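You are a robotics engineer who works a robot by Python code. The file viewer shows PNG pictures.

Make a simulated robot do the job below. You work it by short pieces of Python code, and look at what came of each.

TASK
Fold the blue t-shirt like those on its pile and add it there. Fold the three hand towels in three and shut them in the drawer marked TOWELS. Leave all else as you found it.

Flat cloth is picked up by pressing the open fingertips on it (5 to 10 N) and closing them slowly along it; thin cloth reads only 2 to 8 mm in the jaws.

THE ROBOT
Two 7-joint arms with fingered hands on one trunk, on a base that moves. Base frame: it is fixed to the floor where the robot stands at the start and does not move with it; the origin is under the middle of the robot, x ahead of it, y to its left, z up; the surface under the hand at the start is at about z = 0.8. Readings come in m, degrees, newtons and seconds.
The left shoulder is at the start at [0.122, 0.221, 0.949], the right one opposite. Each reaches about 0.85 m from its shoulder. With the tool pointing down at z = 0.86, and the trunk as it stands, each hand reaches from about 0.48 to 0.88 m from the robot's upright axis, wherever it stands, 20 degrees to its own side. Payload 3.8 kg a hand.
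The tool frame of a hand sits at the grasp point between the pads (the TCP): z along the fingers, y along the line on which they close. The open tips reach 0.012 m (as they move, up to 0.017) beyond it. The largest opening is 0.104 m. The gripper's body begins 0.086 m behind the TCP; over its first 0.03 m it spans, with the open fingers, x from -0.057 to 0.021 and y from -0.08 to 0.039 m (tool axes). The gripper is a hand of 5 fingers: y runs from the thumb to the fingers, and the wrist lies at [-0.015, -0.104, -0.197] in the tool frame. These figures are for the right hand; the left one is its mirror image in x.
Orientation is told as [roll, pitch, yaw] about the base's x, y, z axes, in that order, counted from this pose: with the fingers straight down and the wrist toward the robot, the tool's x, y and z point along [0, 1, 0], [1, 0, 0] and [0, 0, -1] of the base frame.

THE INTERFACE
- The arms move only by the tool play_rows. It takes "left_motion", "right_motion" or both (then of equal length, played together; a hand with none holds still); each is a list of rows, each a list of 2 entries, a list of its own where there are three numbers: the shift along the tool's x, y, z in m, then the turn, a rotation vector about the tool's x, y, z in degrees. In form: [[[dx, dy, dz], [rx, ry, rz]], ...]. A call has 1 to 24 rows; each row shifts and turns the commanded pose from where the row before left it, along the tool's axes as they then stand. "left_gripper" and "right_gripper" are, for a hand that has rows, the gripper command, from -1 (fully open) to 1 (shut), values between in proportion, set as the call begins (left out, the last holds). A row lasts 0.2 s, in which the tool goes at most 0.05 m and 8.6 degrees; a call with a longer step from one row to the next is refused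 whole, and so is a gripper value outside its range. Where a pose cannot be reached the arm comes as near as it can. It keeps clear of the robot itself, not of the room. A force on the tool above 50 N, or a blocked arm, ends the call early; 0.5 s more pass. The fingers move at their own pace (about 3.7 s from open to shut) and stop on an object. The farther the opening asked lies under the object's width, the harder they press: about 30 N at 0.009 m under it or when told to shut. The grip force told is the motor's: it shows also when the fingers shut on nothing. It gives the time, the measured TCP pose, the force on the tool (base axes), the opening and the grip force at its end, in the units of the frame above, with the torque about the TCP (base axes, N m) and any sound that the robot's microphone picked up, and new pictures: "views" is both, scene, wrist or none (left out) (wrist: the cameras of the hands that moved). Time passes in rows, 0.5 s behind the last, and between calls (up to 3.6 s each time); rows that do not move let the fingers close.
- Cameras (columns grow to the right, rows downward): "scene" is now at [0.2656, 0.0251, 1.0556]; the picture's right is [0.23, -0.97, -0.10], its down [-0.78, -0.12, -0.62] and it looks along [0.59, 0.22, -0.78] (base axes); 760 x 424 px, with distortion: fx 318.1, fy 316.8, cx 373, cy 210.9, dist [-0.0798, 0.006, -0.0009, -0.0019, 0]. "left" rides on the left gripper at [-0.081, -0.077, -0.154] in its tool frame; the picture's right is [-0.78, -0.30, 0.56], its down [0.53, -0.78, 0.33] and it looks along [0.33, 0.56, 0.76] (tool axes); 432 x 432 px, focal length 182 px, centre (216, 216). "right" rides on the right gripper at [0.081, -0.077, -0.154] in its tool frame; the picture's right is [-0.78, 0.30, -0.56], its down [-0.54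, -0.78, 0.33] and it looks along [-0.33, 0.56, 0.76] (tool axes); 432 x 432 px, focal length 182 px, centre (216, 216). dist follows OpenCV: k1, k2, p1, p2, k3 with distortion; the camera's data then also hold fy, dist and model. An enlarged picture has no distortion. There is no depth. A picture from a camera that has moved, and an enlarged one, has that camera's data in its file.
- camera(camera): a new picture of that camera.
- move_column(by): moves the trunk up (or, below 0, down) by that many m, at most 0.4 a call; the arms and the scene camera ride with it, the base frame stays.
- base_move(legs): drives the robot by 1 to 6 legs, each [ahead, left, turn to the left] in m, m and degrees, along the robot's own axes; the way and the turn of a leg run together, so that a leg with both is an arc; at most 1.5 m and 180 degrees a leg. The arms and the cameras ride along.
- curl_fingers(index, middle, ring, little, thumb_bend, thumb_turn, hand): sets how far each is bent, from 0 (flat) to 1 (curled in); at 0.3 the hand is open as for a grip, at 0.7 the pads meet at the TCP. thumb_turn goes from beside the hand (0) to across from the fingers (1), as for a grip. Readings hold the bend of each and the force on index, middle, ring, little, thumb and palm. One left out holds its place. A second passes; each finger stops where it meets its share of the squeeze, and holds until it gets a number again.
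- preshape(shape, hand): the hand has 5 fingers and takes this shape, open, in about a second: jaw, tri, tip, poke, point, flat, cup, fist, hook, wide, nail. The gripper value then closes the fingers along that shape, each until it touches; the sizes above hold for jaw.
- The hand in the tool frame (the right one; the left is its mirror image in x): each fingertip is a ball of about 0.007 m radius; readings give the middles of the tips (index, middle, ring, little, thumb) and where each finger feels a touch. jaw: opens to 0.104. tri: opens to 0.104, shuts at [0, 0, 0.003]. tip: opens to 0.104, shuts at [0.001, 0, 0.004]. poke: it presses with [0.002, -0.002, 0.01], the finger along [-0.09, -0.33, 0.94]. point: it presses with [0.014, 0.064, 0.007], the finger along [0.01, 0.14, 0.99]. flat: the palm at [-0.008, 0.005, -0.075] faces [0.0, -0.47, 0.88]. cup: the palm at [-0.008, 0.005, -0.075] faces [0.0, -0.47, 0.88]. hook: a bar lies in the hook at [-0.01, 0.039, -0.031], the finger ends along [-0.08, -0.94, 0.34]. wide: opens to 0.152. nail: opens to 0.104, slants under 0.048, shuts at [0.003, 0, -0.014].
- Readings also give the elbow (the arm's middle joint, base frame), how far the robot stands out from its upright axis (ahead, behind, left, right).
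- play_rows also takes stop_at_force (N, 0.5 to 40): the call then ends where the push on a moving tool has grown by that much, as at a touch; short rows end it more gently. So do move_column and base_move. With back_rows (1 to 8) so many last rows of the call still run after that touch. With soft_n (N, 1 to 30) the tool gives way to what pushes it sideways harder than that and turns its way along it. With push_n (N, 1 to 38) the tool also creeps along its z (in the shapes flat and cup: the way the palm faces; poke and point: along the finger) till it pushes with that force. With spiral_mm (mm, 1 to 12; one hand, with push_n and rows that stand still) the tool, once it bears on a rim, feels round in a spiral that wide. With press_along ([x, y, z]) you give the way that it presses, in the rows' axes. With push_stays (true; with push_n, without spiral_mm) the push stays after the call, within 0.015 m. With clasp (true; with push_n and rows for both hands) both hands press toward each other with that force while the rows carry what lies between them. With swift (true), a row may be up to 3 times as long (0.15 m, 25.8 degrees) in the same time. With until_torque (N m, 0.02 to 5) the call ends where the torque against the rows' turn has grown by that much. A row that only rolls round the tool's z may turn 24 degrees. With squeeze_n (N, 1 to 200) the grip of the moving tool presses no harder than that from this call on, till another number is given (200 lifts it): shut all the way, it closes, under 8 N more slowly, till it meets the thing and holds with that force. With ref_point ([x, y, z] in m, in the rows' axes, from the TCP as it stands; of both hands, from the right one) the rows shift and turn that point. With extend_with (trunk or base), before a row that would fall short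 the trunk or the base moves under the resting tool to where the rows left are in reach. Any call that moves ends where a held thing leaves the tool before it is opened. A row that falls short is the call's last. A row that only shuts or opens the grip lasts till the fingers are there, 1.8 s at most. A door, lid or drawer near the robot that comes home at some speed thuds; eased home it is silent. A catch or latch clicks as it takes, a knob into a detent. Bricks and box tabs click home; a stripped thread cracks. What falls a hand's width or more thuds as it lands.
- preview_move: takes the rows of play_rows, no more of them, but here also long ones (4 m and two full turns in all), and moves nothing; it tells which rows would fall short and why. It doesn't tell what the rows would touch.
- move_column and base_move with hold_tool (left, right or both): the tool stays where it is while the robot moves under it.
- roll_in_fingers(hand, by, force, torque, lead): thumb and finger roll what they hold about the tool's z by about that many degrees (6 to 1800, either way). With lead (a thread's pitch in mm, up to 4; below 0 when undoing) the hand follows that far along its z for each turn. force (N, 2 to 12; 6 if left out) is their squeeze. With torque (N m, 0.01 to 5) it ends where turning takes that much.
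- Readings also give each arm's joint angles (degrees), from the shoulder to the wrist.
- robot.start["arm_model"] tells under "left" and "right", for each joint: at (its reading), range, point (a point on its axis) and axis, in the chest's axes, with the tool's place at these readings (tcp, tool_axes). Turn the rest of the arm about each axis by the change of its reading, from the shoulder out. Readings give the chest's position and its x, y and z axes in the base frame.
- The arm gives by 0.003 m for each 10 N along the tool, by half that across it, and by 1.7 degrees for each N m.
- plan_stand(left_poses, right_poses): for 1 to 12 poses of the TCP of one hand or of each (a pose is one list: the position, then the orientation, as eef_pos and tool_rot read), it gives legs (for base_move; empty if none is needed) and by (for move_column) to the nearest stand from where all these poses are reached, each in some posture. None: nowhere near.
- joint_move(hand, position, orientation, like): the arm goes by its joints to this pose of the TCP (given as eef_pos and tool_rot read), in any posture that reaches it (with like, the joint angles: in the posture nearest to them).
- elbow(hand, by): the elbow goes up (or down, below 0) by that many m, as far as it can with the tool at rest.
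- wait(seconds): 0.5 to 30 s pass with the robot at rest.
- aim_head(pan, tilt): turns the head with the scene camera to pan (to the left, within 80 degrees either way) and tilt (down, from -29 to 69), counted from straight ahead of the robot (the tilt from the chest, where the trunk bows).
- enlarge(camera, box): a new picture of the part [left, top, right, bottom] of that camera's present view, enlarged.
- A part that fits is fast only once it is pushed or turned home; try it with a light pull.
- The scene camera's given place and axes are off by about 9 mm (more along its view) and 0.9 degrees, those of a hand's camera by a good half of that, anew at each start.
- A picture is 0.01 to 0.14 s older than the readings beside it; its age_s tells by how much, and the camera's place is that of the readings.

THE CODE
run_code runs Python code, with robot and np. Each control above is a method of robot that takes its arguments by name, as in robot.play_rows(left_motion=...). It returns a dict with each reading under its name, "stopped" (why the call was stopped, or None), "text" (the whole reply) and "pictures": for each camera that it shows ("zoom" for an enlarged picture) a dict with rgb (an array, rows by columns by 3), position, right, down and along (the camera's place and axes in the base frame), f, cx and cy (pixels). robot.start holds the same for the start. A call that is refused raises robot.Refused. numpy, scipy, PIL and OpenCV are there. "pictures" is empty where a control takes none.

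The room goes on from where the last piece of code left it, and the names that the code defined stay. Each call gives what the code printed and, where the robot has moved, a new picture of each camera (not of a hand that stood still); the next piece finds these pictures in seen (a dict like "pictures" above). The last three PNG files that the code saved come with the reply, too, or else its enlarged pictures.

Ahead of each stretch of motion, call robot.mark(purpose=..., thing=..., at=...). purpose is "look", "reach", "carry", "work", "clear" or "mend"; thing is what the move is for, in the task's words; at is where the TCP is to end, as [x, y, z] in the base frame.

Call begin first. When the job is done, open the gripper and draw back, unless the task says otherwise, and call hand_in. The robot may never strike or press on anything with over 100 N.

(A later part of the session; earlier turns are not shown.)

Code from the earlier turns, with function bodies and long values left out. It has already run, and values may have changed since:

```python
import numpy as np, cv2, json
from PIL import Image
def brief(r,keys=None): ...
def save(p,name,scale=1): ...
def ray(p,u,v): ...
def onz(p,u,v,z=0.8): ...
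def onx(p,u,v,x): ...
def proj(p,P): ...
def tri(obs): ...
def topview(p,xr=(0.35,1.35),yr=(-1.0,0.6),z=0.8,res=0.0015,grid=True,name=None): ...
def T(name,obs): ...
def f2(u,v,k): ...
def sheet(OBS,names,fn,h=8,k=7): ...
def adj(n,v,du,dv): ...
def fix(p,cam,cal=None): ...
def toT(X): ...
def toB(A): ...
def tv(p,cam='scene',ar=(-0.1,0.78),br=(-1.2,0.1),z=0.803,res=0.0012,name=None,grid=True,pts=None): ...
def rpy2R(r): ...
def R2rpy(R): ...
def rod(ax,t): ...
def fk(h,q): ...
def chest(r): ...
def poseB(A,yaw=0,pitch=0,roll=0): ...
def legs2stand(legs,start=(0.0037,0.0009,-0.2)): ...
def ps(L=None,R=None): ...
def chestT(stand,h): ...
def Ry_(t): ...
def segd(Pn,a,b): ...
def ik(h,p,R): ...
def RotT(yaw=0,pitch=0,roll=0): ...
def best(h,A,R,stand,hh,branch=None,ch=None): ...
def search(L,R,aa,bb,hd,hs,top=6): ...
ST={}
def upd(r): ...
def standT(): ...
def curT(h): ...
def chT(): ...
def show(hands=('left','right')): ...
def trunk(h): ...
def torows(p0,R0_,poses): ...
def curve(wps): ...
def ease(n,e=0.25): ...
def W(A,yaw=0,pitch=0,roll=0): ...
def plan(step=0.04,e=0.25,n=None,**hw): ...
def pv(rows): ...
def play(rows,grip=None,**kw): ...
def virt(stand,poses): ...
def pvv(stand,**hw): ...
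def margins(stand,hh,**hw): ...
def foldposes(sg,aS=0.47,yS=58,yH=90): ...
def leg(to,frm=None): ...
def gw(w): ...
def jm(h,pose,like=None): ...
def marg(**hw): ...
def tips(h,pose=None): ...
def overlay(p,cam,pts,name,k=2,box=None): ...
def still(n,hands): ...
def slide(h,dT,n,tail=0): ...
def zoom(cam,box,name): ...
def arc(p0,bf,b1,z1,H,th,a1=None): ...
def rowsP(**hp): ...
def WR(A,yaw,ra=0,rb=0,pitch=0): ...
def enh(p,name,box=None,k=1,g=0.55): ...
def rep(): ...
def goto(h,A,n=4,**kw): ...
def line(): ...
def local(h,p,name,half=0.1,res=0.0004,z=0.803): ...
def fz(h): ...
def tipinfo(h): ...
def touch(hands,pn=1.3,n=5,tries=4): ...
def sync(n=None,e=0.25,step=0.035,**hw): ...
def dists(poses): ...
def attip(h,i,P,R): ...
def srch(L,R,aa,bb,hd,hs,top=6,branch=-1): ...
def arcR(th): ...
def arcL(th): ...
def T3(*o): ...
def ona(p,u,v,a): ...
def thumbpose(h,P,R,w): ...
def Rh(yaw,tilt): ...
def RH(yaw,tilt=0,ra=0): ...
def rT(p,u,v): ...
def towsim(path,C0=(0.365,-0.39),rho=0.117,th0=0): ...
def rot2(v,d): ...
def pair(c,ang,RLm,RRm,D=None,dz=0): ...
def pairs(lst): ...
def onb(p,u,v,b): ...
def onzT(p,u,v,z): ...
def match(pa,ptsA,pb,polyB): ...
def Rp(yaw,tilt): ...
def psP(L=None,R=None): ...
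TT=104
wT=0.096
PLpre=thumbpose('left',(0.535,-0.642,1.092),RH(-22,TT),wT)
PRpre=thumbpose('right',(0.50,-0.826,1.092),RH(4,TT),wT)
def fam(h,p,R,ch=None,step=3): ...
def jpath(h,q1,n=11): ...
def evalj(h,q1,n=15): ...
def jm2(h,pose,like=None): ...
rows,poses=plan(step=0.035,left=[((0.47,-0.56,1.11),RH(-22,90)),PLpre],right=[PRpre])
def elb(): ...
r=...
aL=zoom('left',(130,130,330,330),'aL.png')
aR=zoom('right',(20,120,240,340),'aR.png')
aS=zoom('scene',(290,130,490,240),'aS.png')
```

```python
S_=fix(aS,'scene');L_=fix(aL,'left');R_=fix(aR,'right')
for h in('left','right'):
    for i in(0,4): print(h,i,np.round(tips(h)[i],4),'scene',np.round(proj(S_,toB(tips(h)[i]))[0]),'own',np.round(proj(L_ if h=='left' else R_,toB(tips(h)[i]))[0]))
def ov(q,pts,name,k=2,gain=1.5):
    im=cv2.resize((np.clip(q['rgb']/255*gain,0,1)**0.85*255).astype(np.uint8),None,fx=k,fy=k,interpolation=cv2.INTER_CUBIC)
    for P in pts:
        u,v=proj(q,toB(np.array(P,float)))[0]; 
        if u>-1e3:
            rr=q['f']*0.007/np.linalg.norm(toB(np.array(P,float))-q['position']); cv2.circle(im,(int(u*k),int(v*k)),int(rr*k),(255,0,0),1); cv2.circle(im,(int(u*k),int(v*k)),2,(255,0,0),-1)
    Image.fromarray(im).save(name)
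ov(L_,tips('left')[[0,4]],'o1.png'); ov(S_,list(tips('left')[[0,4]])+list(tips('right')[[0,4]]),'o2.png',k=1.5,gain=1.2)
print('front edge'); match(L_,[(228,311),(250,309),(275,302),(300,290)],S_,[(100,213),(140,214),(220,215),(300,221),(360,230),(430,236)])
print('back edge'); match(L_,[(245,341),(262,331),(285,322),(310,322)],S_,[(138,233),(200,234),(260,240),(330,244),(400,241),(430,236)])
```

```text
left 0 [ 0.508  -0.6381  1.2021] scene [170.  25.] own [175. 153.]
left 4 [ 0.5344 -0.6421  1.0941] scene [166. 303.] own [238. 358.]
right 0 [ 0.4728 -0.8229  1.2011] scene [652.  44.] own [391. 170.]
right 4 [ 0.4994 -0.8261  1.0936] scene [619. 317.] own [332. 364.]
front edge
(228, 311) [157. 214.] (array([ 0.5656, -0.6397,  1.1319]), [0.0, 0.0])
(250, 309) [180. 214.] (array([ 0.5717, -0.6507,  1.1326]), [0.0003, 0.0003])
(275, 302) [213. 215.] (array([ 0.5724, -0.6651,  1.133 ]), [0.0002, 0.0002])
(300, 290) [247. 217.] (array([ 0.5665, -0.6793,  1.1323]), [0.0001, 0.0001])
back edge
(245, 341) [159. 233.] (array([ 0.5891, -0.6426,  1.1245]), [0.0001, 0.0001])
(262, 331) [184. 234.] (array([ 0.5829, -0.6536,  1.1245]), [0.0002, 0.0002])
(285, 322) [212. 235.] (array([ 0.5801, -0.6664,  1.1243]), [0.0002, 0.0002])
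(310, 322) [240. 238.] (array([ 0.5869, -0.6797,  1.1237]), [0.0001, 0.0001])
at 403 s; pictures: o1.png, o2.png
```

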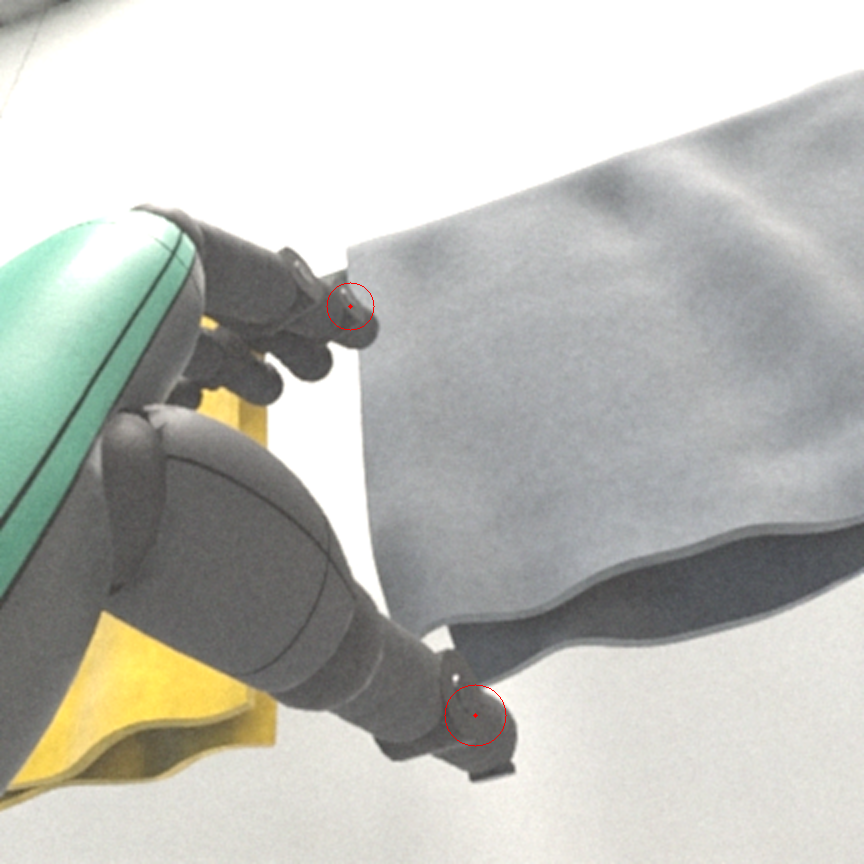

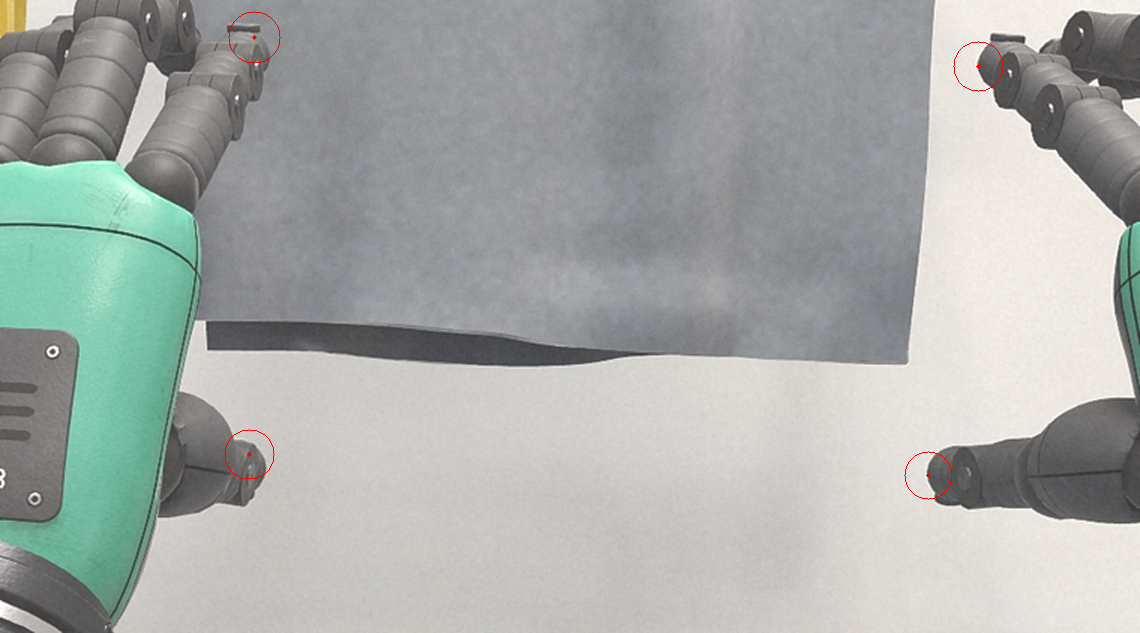

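```python
def thumbto(h,pts,R=None):
    R=curT(h)[1] if R is None else R
    return [attip(h,4,P,R) for P in pts]
RLt=RH(-22,TT)
PL=thumbto('left',[(0.548,-0.641,1.105),(0.564,-0.640,1.116),(0.576,-0.640,1.120),(0.580,-0.640,1.126),(0.580,-0.640,1.132),(0.574,-0.640,1.138),(0.566,-0.640,1.143)],RLt)
marg(left=PL)
r=play(rowsP(left=PL)); show(['left']); print(np.round(tips('left')[[0,4]],4))
aL=zoom('left',(170,200,330,360),'aL.png'); enh(aL,'aL.png',k=1.5,g=0.7); aS=zoom('scene',(290,140,410,220),'aS.png'); aR=zoom('right',(0,150,160,310),'aR.png')
```

```text
left [(37, 0.53), (36, 0.54), (33, 0.56), (33, 0.56), (34, 0.56), (35, 0.56), (37, 0.55)]
stopped: None | t 405.4 | stand [-0.26  -0.557 -8.   ] trunk [-0.033, 0.423]
left: p [ 0.5515 -0.6337  1.1954] rpy [-179.2  -75.9  157.3] F [ 3.1 -0.6  1.3] w 0.0953 grip 0.1 ff [0.0, 0.1, 0.0, 0.0, 0.0, 0.1] elbow [ 0.18 -0.32  1.02] q [139, 21, -105, 66, -46, -54, 142]
[[ 0.5404 -0.6357  1.2496]
 [ 0.5667 -0.6397  1.1416]]
at 406 s; pictures: scene, left, aL.png, aS.png, aR.png
```

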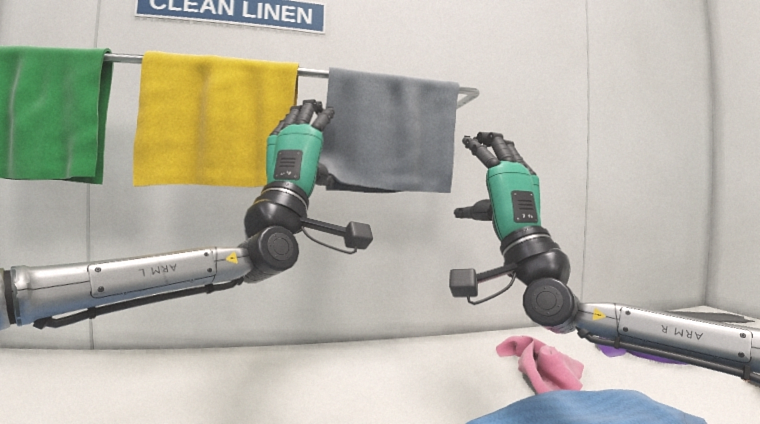

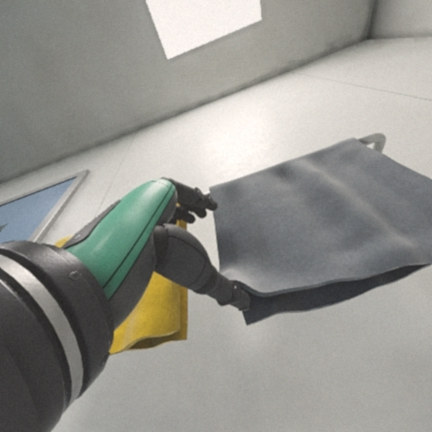

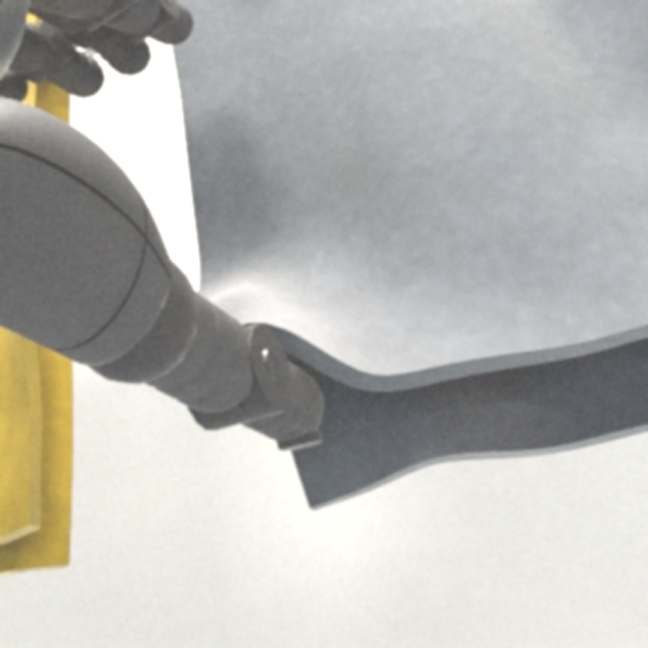

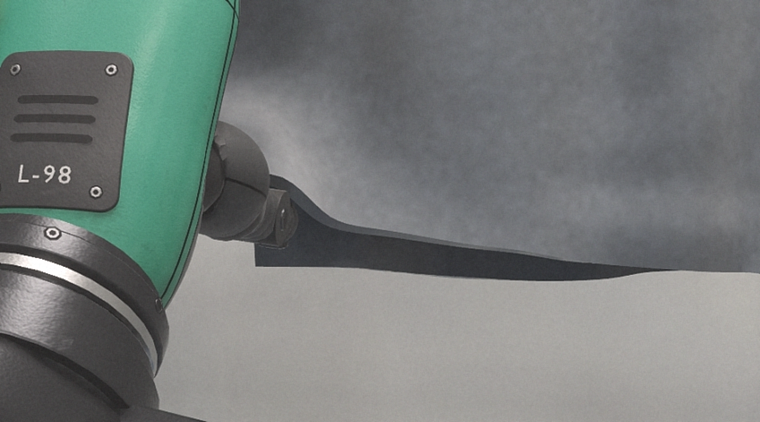

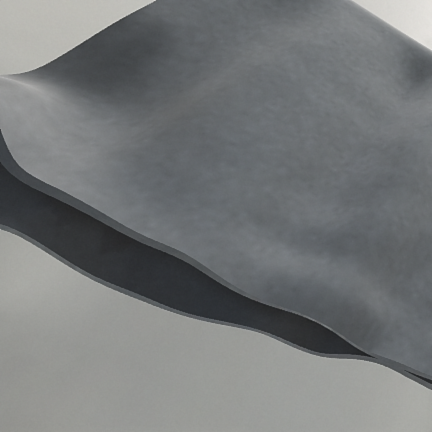

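```python
rows={'left':still(2,['left'])['left']+slide('left',(-0.008,-0.003,-0.028),15,2)}
r=play(rows,grip={'left':1},squeeze_n=18); show(['left']); tipinfo('left')
aL=zoom('left',(170,180,330,340),'aL.png'); enh(aL,'aL.png',k=1.5,g=0.7); aR=zoom('right',(0,150,220,370),'aR.png'); enh(aR,'aR.png',k=1.5,g=0.8)
```

```text
stopped: None | t 413.6 | stand [-0.26  -0.557 -8.   ] trunk [-0.033, 0.423]
left: p [ 0.5424 -0.6365  1.1673] rpy [-179.3  -75.9  157.5] F [ 3.1 -0.6  1.4] w 0.0 grip 17.8 ff [0.0, 0.1, 0.0, 0.0, 0.0, 0.0] elbow [ 0.18 -0.31  1.01] q [138, 23, -106, 72, -46, -58, 141]
   tips [[-0.0032, 0.0012, 0.0049], [0.0117, 0.0002, 0.0036], [0.0008, -0.0104, 0.0044]] z [1.1697 1.1683 1.1583]
at 414 s; pictures: scene, left, aL.png, aR.png
```

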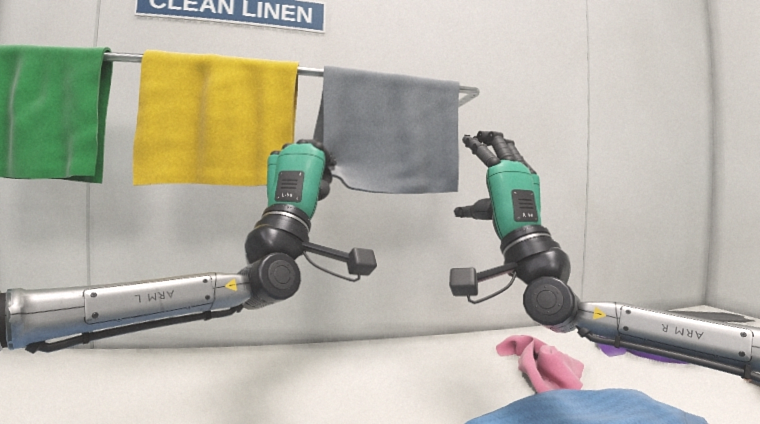

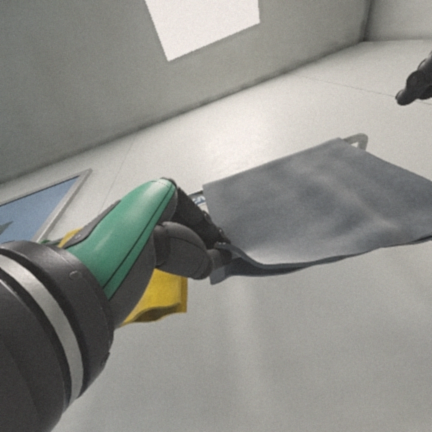

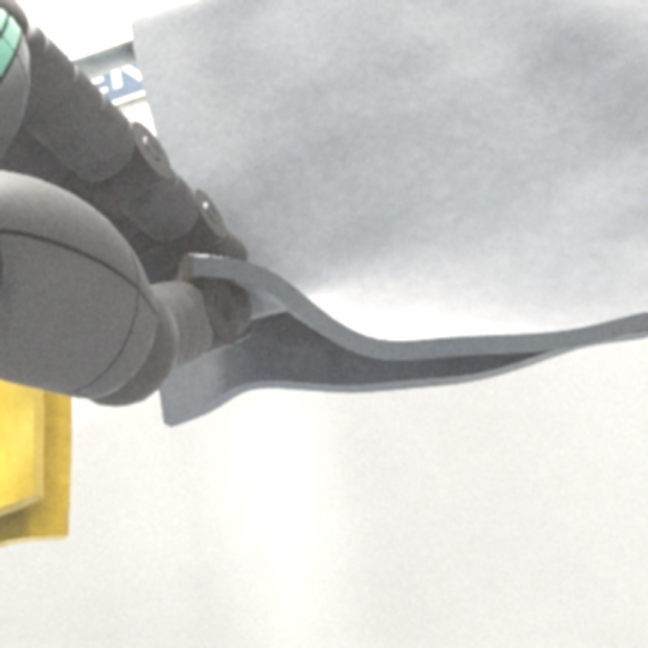

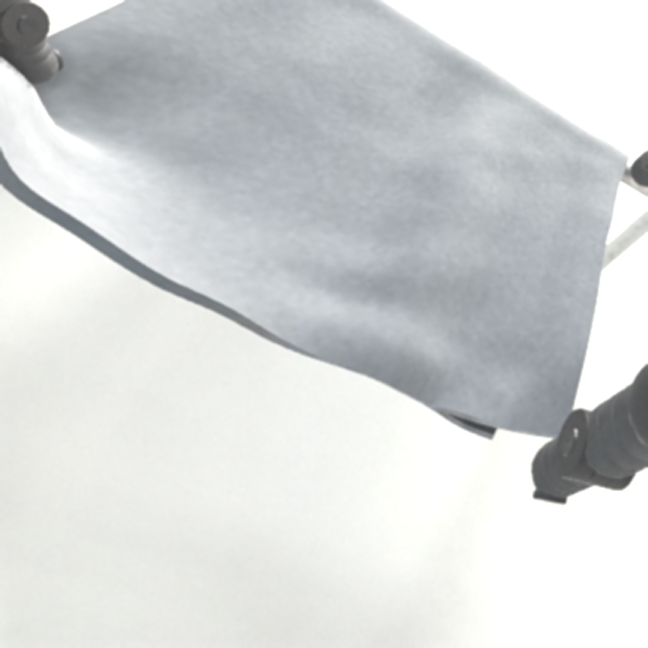

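```python
rows,poses=plan(step=0.018,left=[((0.492,-0.640,1.170),RH(-22,100))],right=[thumbpose('right',(0.515,-0.835,1.092),RH(4,TT),wT)])
r=play(rows); show(); tipinfo('left')
aR=zoom('right',(60,190,260,390),'aR.png'); aS=zoom('scene',(360,130,520,240),'aS.png'); aL=zoom('left',(300,170,432,302),'aL.png')
ov(fix(aR,'right'),tips('right')[[0,4]],'aR.png',k=1.6); ov(fix(aS,'scene'),tips('right')[[0,4]],'aS.png',k=1,gain=1.2)
```

```text
stopped: None | t 415.5 | stand [-0.26  -0.557 -8.   ] trunk [-0.033, 0.423]
left: p [ 0.4921 -0.6405  1.1701] rpy [177.6 -80.1 160. ] F [ 3.3 -0.1  1. ] w 0.0 grip 17.2 ff [0.1, 0.0, 0.1, 0.0, 0.1, 0.0] elbow [ 0.16 -0.28  1.03] q [143, 30, -105, 88, -36, -59, 130]
right: p [ 0.4999 -0.8359  1.145 ] rpy [-178.7  -75.8 -177.1] F [-1.2 -1.6 -1.1] w 0.0958 grip 0.0 ff [0.0, 0.0, 0.0, 0.0, 0.1, 0.0] elbow [ 0.04 -1.    0.98] q [135, 42, -104, 82, -57, -54, 148]
   tips [[-0.0032, 0.0012, 0.0049], [0.0117, 0.0002, 0.0036], [0.0008, -0.0104, 0.0044]] z [1.1721 1.171  1.1606]
at 416 s; pictures: scene, right, left, aL.png, aR.png, aS.png
```

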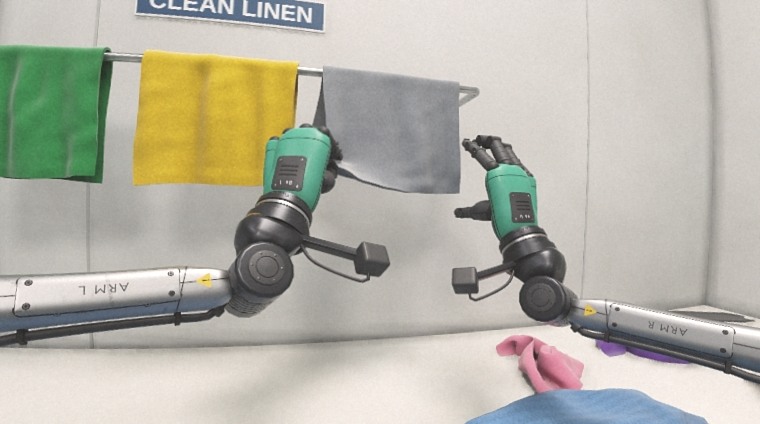

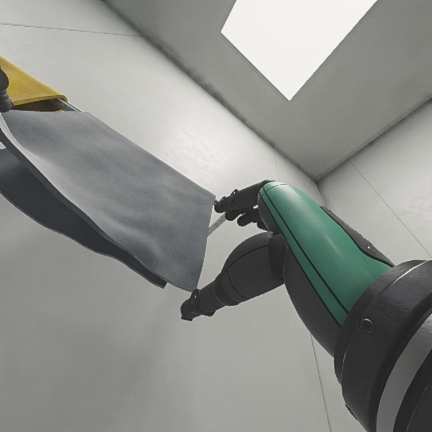

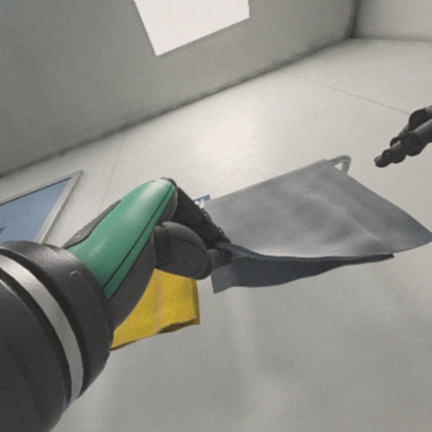

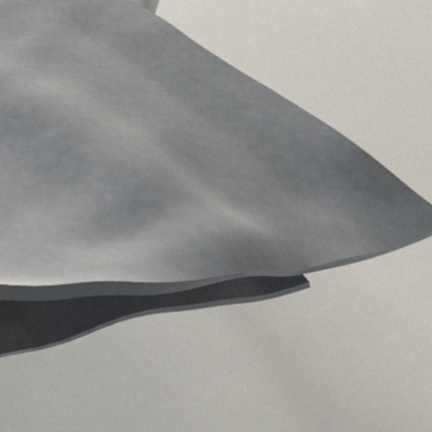

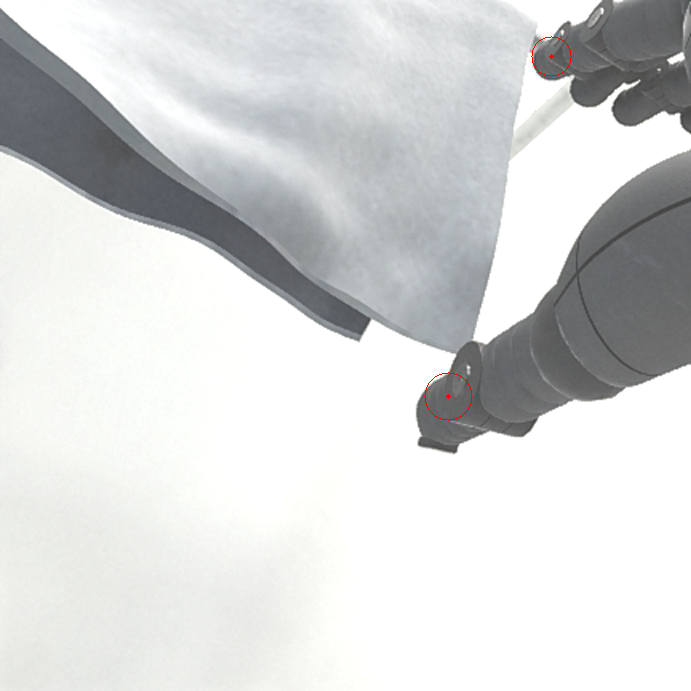

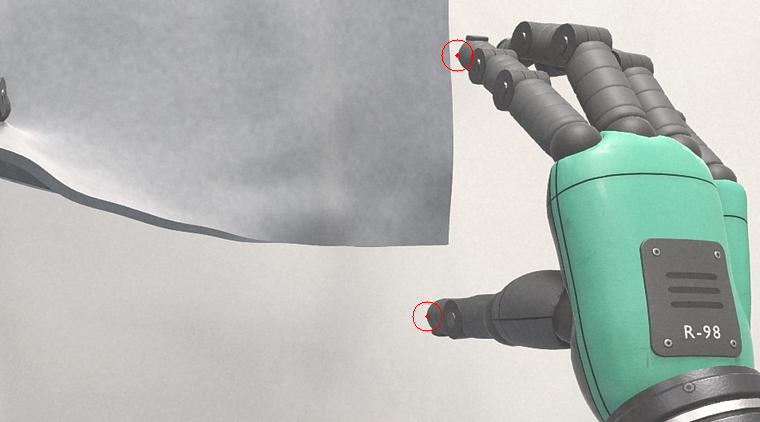

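```python
S_=fix(aS,'scene');L_=fix(aL,'left');R_=fix(aR,'right')
print('front corner',T3((S_,448,245),(R_,467/1.6,355/1.6)),T3((S_,448,245),(L_,445,226)),T3((R_,467/1.6,355/1.6),(L_,445,226)))
print('back corner',T3((R_,360/1.6,340/1.6),(L_,309,287)))
match(R_,[(430/1.6,344/1.6),(400/1.6,332/1.6),(370/1.6,317/1.6)],S_,[(250,241),(300,245),(360,246),(448,245)])
print(np.round(tips('right')[4],4))
```

```text
front corner (array([ 0.5589, -0.8603,  1.1239]), [0.0041, 0.0041]) (array([ 0.5618, -0.8646,  1.1268]), [0.0026, 0.0026]) (array([ 0.5571, -0.8564,  1.1245]), [0.0027, 0.0027])
back corner (array([ 0.5842, -0.8268,  1.127 ]), [0.0029, 0.0029])
(268.75, 215.0) [400. 246.] (array([ 0.5656, -0.8442,  1.1239]), [0.0003, 0.0003])
(250.0, 207.5) [378. 246.] (array([ 0.565 , -0.8326,  1.1233]), [0.0001, 0.0001])
(231.25, 198.125) [358. 246.] (array([ 0.5619, -0.8205,  1.1227]), [0.0001, 0.0001])
[ 0.5175 -0.8349  1.0918]
at 416 s; pictures: none, as the robot has not moved
```

```python
robot.mark(purpose='reach',thing='grey hand towel',at=list(toB([0.54,-0.835,1.16])))
PR=thumbto('right',[(0.535,-0.834,1.099),(0.553,-0.834,1.105),(0.570,-0.833,1.109),(0.580,-0.833,1.113),(0.581,-0.833,1.121),(0.577,-0.833,1.129),(0.569,-0.833,1.135),(0.562,-0.833,1.139)],RH(4,TT))
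marg(right=PR)
r=play(rowsP(right=PR)); show(['right']); print(np.round(tips('right')[[0,4]],4))
aR=zoom('right',(100,200,260,360),'aR.png'); enh(aR,'aR.png',k=1.5,g=0.8); aS=zoom('scene',(380,130,500,210),'aS.png')
```

```text
right [(27, 0.52), (24, 0.54), (22, 0.56), (19, 0.57), (19, 0.57), (20, 0.57), (23, 0.56), (24, 0.56)]
stopped: None | t 417.7 | stand [-0.26  -0.557 -8.   ] trunk [-0.033, 0.423]
right: p [ 0.5449 -0.8339  1.192 ] rpy [ 179.1  -76.2 -175.1] F [-1.3 -1.5 -0.7] w 0.0958 grip 0.1 ff [0.0, 0.1, 0.1, 0.0, 0.1, 0.0] elbow [ 0.07 -0.96  1.  ] q [137, 32, -102, 64, -57, -47, 154]
[[ 0.5358 -0.8293  1.2462]
 [ 0.562  -0.8325  1.1387]]
at 418 s; pictures: scene, right, aR.png, aS.png
```

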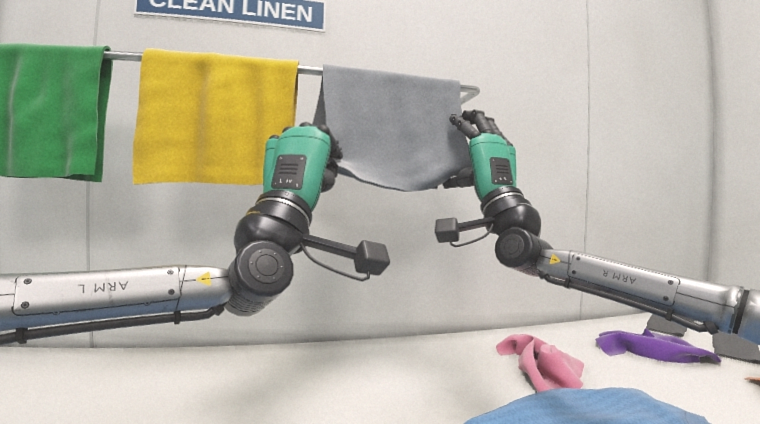

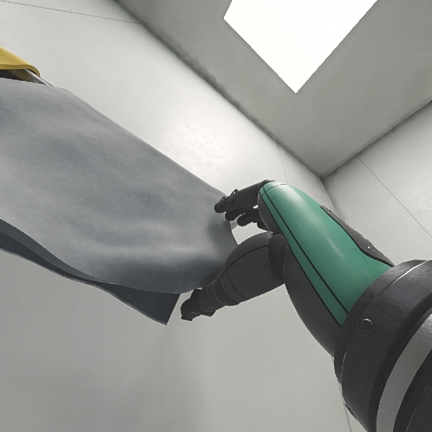

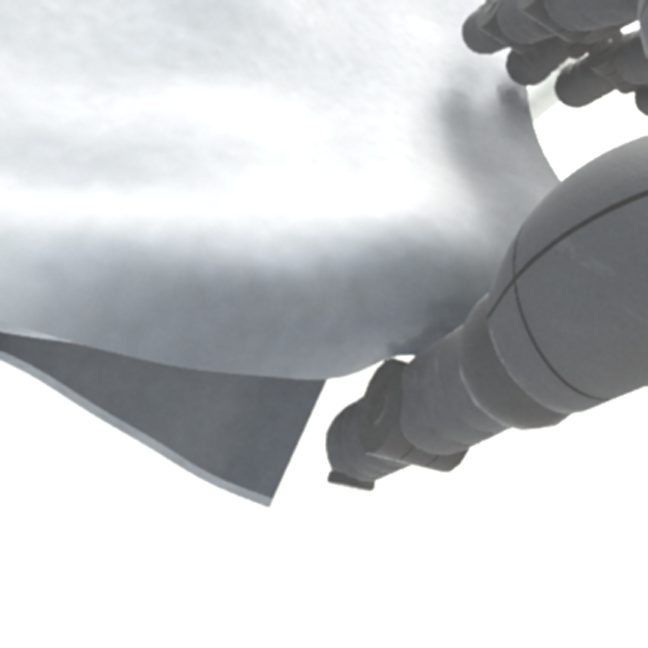

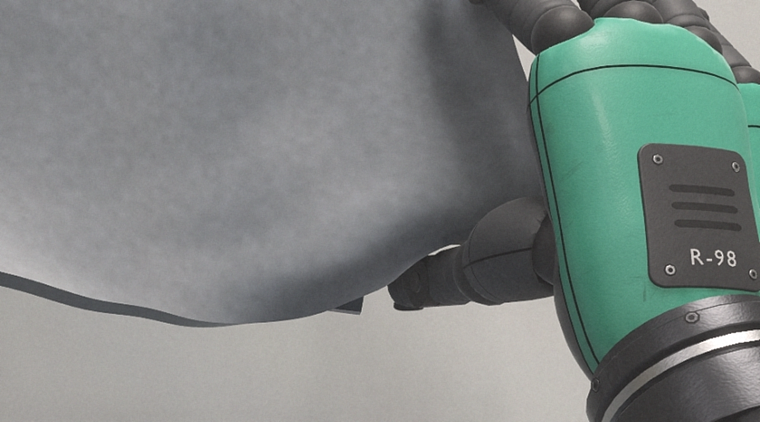

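```python
PR=thumbto('right',[(0.553,-0.834,1.138),(0.543,-0.835,1.137),(0.533,-0.836,1.137),(0.527,-0.837,1.138)],RH(4,TT))
r=play(rowsP(right=PR)); show(['right']); print(np.round(tips('right')[[0,4]],4))
aR=zoom('right',(100,180,280,360),'aR.png'); enh(aR,'aR.png',k=1.5,g=0.8); aS=zoom('scene',(380,110,530,220),'aS.png'); aL=zoom('left',(280,130,432,302),'aL.png')
```

```text
stopped: None | t 419.0 | stand [-0.26  -0.557 -8.   ] trunk [-0.033, 0.423]
right: p [ 0.5097 -0.8387  1.1914] rpy [ 179.5  -75.7 -175.5] F [-1.3 -1.6 -1. ] w 0.0958 grip 0.1 ff [0.0, 0.0, 0.0, 0.0, 0.0, 0.0] elbow [ 0.04 -0.99  1.  ] q [139, 39, -102, 76, -55, -50, 149]
[[ 0.5002 -0.834   1.2455]
 [ 0.5273 -0.8373  1.1382]]
at 420 s; pictures: scene, right, aR.png, aS.png, aL.png
```

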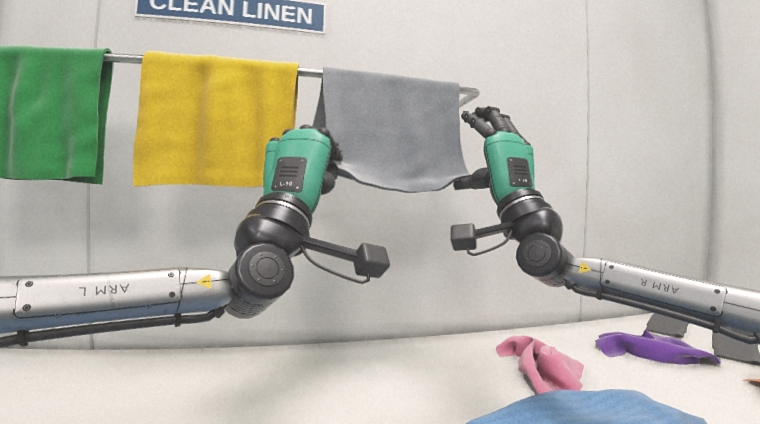

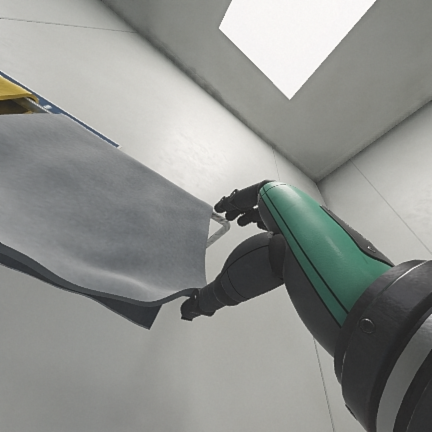

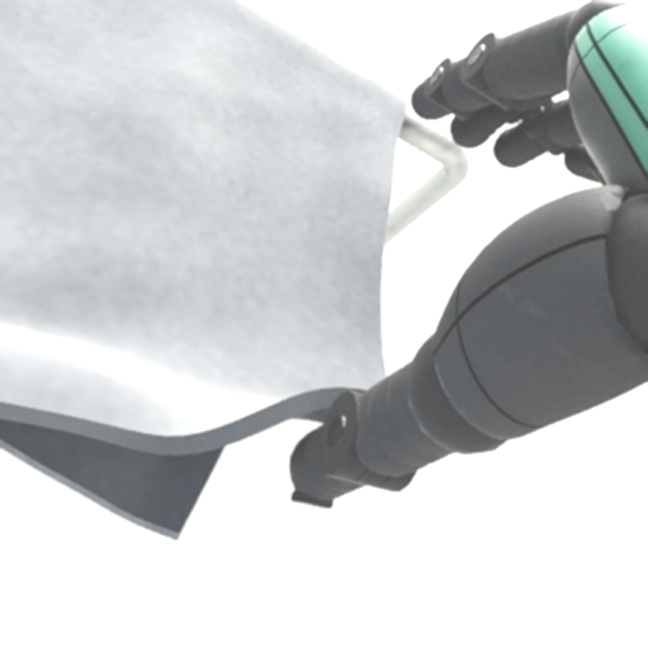

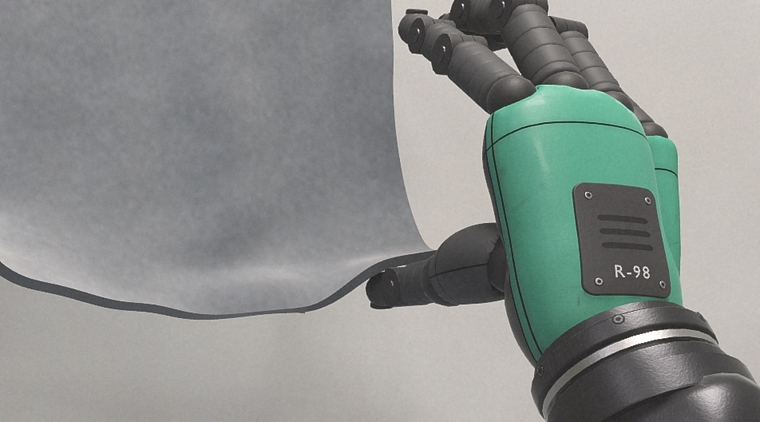

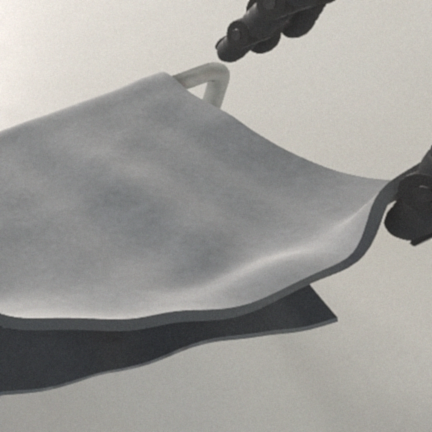

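```python
rows={'right':still(2,['right'])['right']+slide('right',(0.009,0,-0.025),15,2)}
r=play(rows,grip={'right':1},squeeze_n=18); show(); tipinfo('right')
aR=zoom('right',(110,180,270,340),'aR.png'); enh(aR,'aR.png',k=1.5,g=0.8)
```

```text
stopped: None | t 427.2 | stand [-0.26  -0.557 -8.   ] trunk [-0.033, 0.423]
left: p [ 0.4921 -0.6405  1.1701] rpy [177.6 -80.1 160. ] F [ 2.8 -0.1  1.2] w 0.0 grip 18.1 ff [0.0, 0.1, 0.0, 0.0, 0.0, 0.0] elbow [ 0.16 -0.28  1.03] q [143, 30, -105, 88, -36, -59, 130]
right: p [ 0.5194 -0.8376  1.1657] rpy [ 179.5  -75.7 -175.4] F [-1.3 -1.2 -0.7] w 0.0 grip 18.6 ff [0.0, 0.0, 0.0, 0.0, 0.0, 0.1] elbow [ 0.05 -0.99  0.99] q [136, 38, -102, 75, -57, -52, 150]
   tips [[0.0079, 0.0022, 0.0044], [-0.0105, -0.006, 0.0019], [0.0001, -0.0068, 0.002]] z [1.1689 1.1603 1.1596]
at 427 s; pictures: scene, right, aR.png
```

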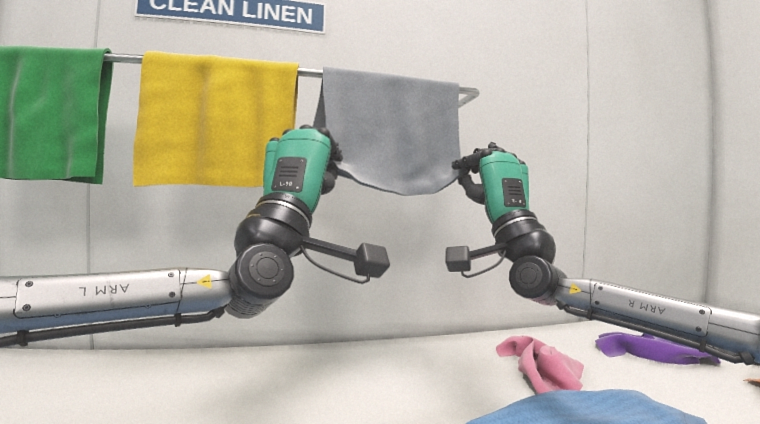

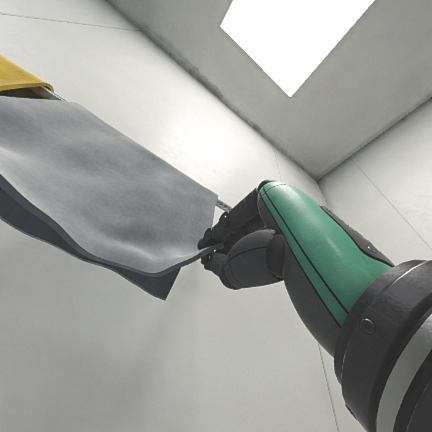

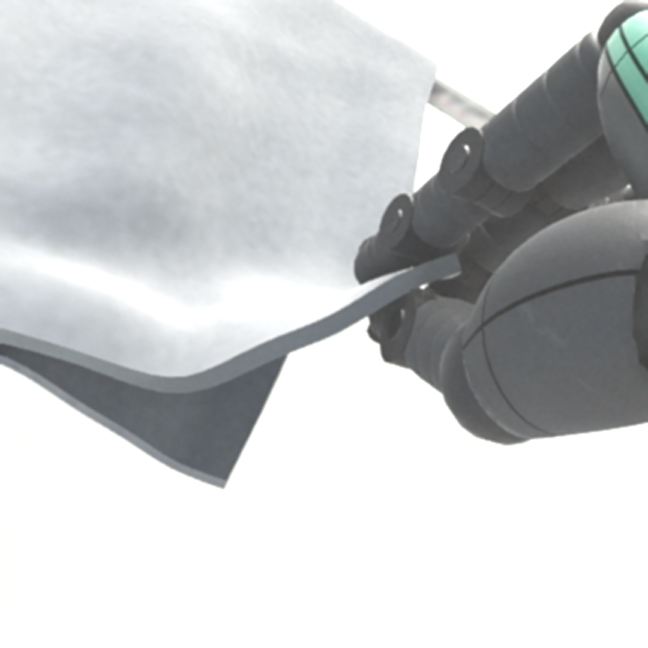

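```python
robot.mark(purpose='carry',thing='grey hand towel',at=list(toB([0.185,-0.19,1.25])))
Lw=[((0.445,-0.636,1.23),RH(-21,92)),((0.41,-0.632,1.33),RH(-20,80)),((0.40,-0.632,1.42),RH(-20,70))]
Rw=[((0.455,-0.842,1.23),RH(4,92)),((0.41,-0.845,1.33),RH(4,80)),((0.40,-0.846,1.42),RH(4,70))]
marg(left=Lw,right=Rw)
rows,poses=sync(step=0.033,left=Lw,right=Rw); t_=pv(rows)['text']; print(len(rows['left']),t_[:200])
if t_.startswith('every'):
    r=play(rows); show(); tipinfo('left'); tipinfo('right')
```

```text
left [(40, 0.46), (38, 0.5), (21, 0.59)]
right [(38, 0.48), (42, 0.51), (25, 0.59)]
9 every row is in reach
left fingertips at the last pose, as now bent (base frame): [[0.901, -0.353, 1.42], [0.903, -0.338, 1.418], [0.903, -0.322, 1.419], [0.895, -0.305, 1.425], [0.898, -0.348, 1.408]
stopped: None | t 429.5 | stand [-0.26  -0.557 -8.   ] trunk [-0.033, 0.423]
left: p [ 0.3999 -0.6312  1.4197] rpy [ -1.  -70.  -19.1] F [ 2.   0.9 -0.2] w 0.0 grip 17.0 ff [0.1, 0.1, 0.0, 0.0, 0.0, 0.0] elbow [ 0.11 -0.36  1.13] q [161, 10, -62, 50, 44, -53, 38]
right: p [ 0.4002 -0.8445  1.4202] rpy [ -0.3 -69.8   4.4] F [-0.7 -0.6 -0.2] w 0.0 grip 18.1 ff [0.0, 0.0, 0.1, 0.0, 0.0, 0.1] elbow [-0.01 -0.93  1.13] q [168, 28, -83, 48, 78, -38, 20]
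   tips [[-0.0046, 0.0007, 0.0041], [0.0117, 0.0002, 0.0036], [0.0008, -0.0104, 0.0044]] z [1.419  1.4186 1.4084]
   tips [[0.0076, 0.003, 0.0042], [-0.0096, -0.0044, 0.0018], [0.0001, -0.0059, 0.0021]] z [1.4216 1.4155 1.4139]
at 430 s; pictures: scene, right, left
```

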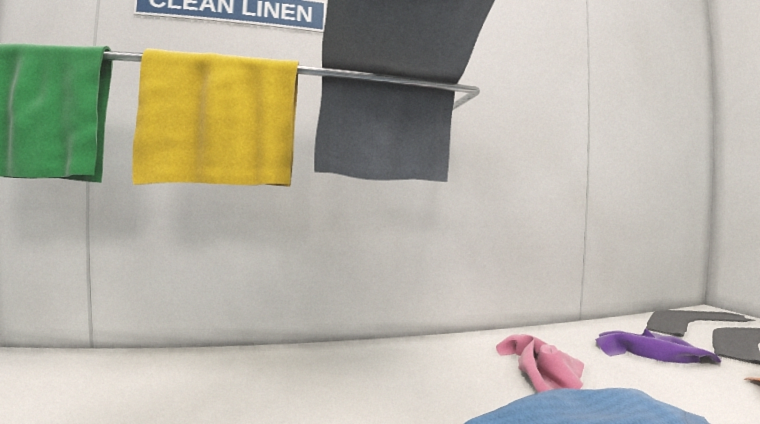

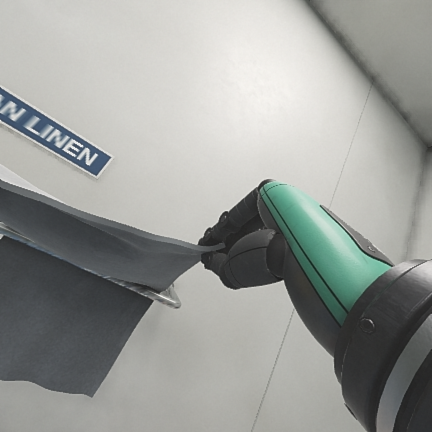

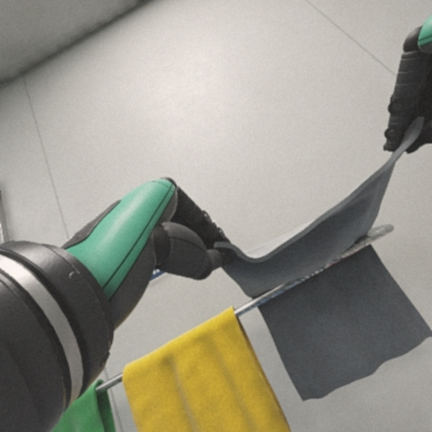

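```python
r=upd(robot.move_column(by=0.18)); print(r['stopped']); show(); tipinfo('left'); tipinfo('right')
if not r['stopped']:
    F1=(-0.58,-0.19,0); mid=(-0.42,-0.535,-8)
    r=upd(robot.base_move(legs=[leg(mid),leg(F1,mid)])); print(r['stopped'],r.get('sound')); show(); tipinfo('left'); tipinfo('right')
```

```text
None
stopped: None | t 432.7 | stand [-0.26  -0.557 -8.   ] trunk [-0.213, 0.243]
left: p [ 0.4026 -0.6323  1.5977] rpy [ -0.5 -70.  -19.3] F [1.6 0.9 0.1] w 0.0 grip 18.4 ff [0.0, 0.0, 0.0, 0.1, 0.1, 0.0] elbow [ 0.06 -0.41  1.3 ] q [129, -3, -31, 39, 18, -47, 23]
right: p [ 0.4028 -0.8447  1.5979] rpy [ -0.1 -69.9   3.8] F [-0.7 -0.7  0.2] w 0.0 grip 18.4 ff [0.0, 0.0, 0.1, 0.0, 0.0, 0.0] elbow [-0.02 -0.87  1.3 ] q [131, 13, -36, 32, 47, -40, 0]
   tips [[-0.0046, 0.0007, 0.0041], [0.0117, 0.0002, 0.0036], [0.0008, -0.0104, 0.0044]] z [1.597  1.5966 1.5864]
   tips [[0.0076, 0.003, 0.0042], [-0.0096, -0.0044, 0.0018], [0.0001, -0.0059, 0.0021]] z [1.5993 1.5932 1.5916]
None None
stopped: None | t 437.0 | stand [-0.573 -0.184 -0.6  ] trunk [-0.212, 0.244]
left: p [ 0.0928 -0.1665  1.5991] rpy [ -0.3 -70.1 -11.4] F [1.7 1.  0. ] w 0.0 grip 18.1 ff [0.0, 0.0, 0.0, 0.0, 0.0, 0.1] elbow [-0.28  0.    1.3 ] q [129, -3, -31, 39, 18, -47, 23]
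right: p [ 0.123  -0.3777  1.5996] rpy [ -0.9 -69.7  12.6] F [-0.7 -0.8  0. ] w 0.0 grip 18.1 ff [0.0, 0.1, 0.1, 0.0, 0.0, 0.1] elbow [-0.29 -0.45  1.31] q [131, 13, -36, 31, 48, -40, -1]
   tips [[-0.0046, 0.0007, 0.0041], [0.0117, 0.0002, 0.0036], [0.0008, -0.0104, 0.0044]] z [1.5984 1.598  1.5878]
   tips [[0.0076, 0.003, 0.0042], [-0.0096, -0.0044, 0.0018], [0.0001, -0.0059, 0.0021]] z [1.6009 1.5949 1.5933]
at 437 s; pictures: scene, right, left
```

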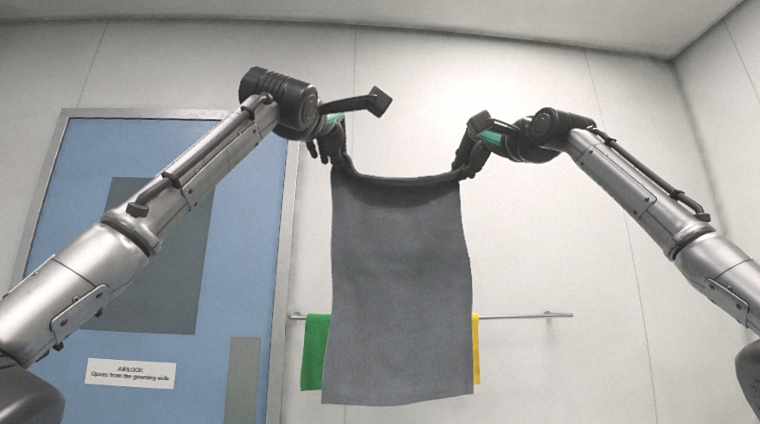

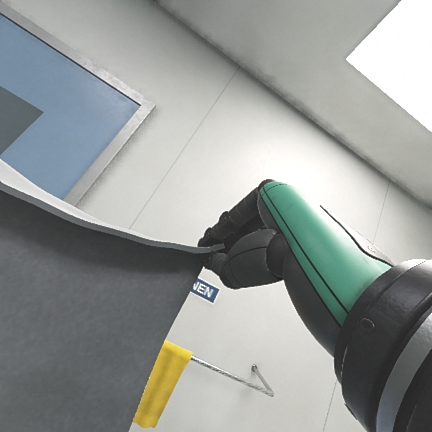

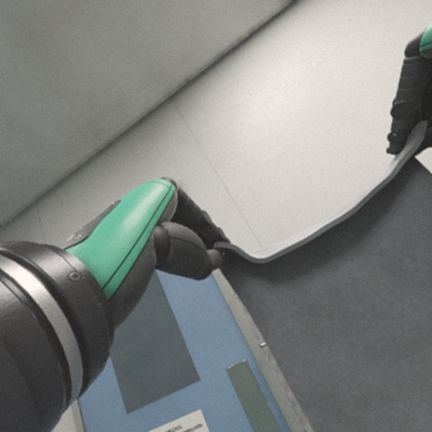

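```python
hS=zoom('scene',(230,140,570,424),'hS.png'); S_=fix(seen['scene'],'scene')
for a_ in(0.115,0.135): print(a_,'BL',ona(S_,321,404,a_-0.012),'BR',ona(S_,474,393,a_+0.018),'mid',ona(S_,397,406,a_),'TL',ona(S_,331,168,a_-0.012),'TR',ona(S_,459,181,a_+0.018))
for h in('left','right'): print(h,np.round(tips(h)[4],3),np.round(proj(S_,toB(tips(h)[4]))))
```

```text
0.115 BL [ 0.103  -0.1452  1.2178] BR [ 0.133  -0.3882  1.2204] mid [ 0.115  -0.259   1.2102] TL [ 0.103  -0.144   1.5915] TR [ 0.133  -0.3836  1.5888]
0.135 BL [ 0.123  -0.1438  1.212 ] BR [ 0.153  -0.3958  1.2151] mid [ 0.135  -0.262   1.2043] TL [ 0.123  -0.1426  1.6002] TR [ 0.153  -0.391   1.5969]
left [ 0.094 -0.166  1.588] [[343. 168.]]
right [ 0.123 -0.378  1.593] [[458. 177.]]
at 441 s; pictures: hS.png
```

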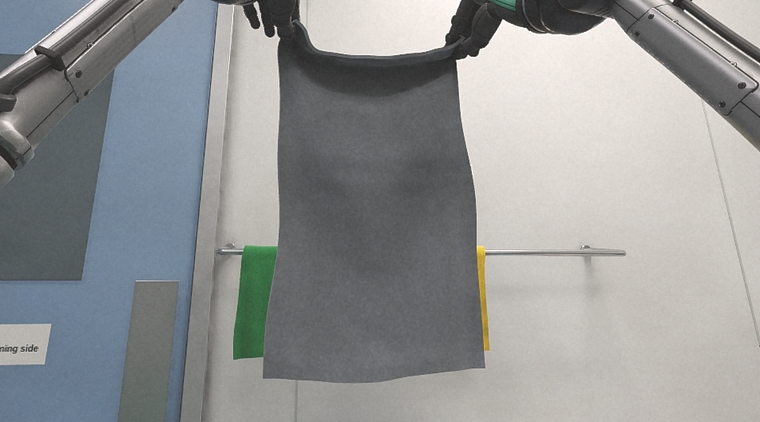

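```python
r=upd(robot.aim_head(pan=-12,tilt=22))
bc=-0.38; DW=0.221
def tw(a,z,tilt,bc_=None,dw=None,yaw=10):
    bc_=bc if bc_ is None else bc_; dw=dw or DW
    return (np.array([a,bc_+dw/2,z]),RH(-yaw,tilt)),(np.array([a,bc_-dw/2,z]),RH(yaw,tilt))
def tws(lst):
    P=[tw(*x) for x in lst]; return [p_[0] for p_ in P],[p_[1] for p_ in P]
robot.mark(purpose='carry',thing='grey hand towel',at=list(toB([0.18,bc+DW/2,1.2])))
Lw,Rw=tws([(0.16,1.42,52,-0.345,0.218),(0.183,1.205,35)])
L2w,R2w=tws([(0.042,1.079,35),(0.17,0.947,35),(0.062,0.828,50)])
marg(left=Lw+L2w,right=Rw+R2w)
rows,poses=sync(step=0.035,e=0.35,left=Lw,right=Rw); t_=pv(rows)['text']; print(len(rows['left']),t_[:200])
if t_.startswith('every'):
    r=play(rows); show(); tipinfo('left'); tipinfo('right')
```

```text
left [(13, 0.61), (22, 0.59), (42, 0.45), (29, 0.56), (36, 0.51)]
right [(42, 0.58), (65, 0.55), (47, 0.4), (77, 0.52), (50, 0.47)]
13 every row is in reach
left fingertips at the last pose, as now bent (base frame): [[0.624, -0.035, 1.202], [0.623, -0.019, 1.201], [0.621, -0.004, 1.204], [0.615, 0.012, 1.216], [0.614, -0.03, 1.195]]
stopped: None | t 445.8 | stand [-0.573 -0.184 -0.6  ] trunk [-0.212, 0.244]
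left: p [ 0.1838 -0.2697  1.205 ] rpy [ -0.1 -35.2  -9.9] F [ 0.1  0.5 -0.3] w 0.0 grip 18.1 ff [0.0, 0.0, 0.0, 0.0, 0.0, 0.0] elbow [-0.24 -0.    1.21] q [112, -1, -78, 46, 42, -53, 50]
right: p [ 0.1823 -0.4903  1.2037] rpy [  0.2 -34.9   9.7] F [-0.4  0.1  0.1] w 0.0 grip 18.2 ff [0.1, 0.0, 0.1, 0.0, 0.0, 0.1] elbow [-0.28 -0.57  1.12] q [89, 38, -36, 66, 54, -56, 2]
   tips [[-0.0038, 0.0006, 0.0034], [0.0117, 0.0002, 0.0036], [0.0012, -0.0121, 0.0044]] z [1.2026 1.2022 1.1944]
   tips [[0.0074, 0.0036, 0.0044], [-0.0096, -0.0044, 0.0018], [0.0001, -0.0059, 0.0021]] z [1.2022 1.1997 1.1986]
at 446 s; pictures: scene, right, left
```

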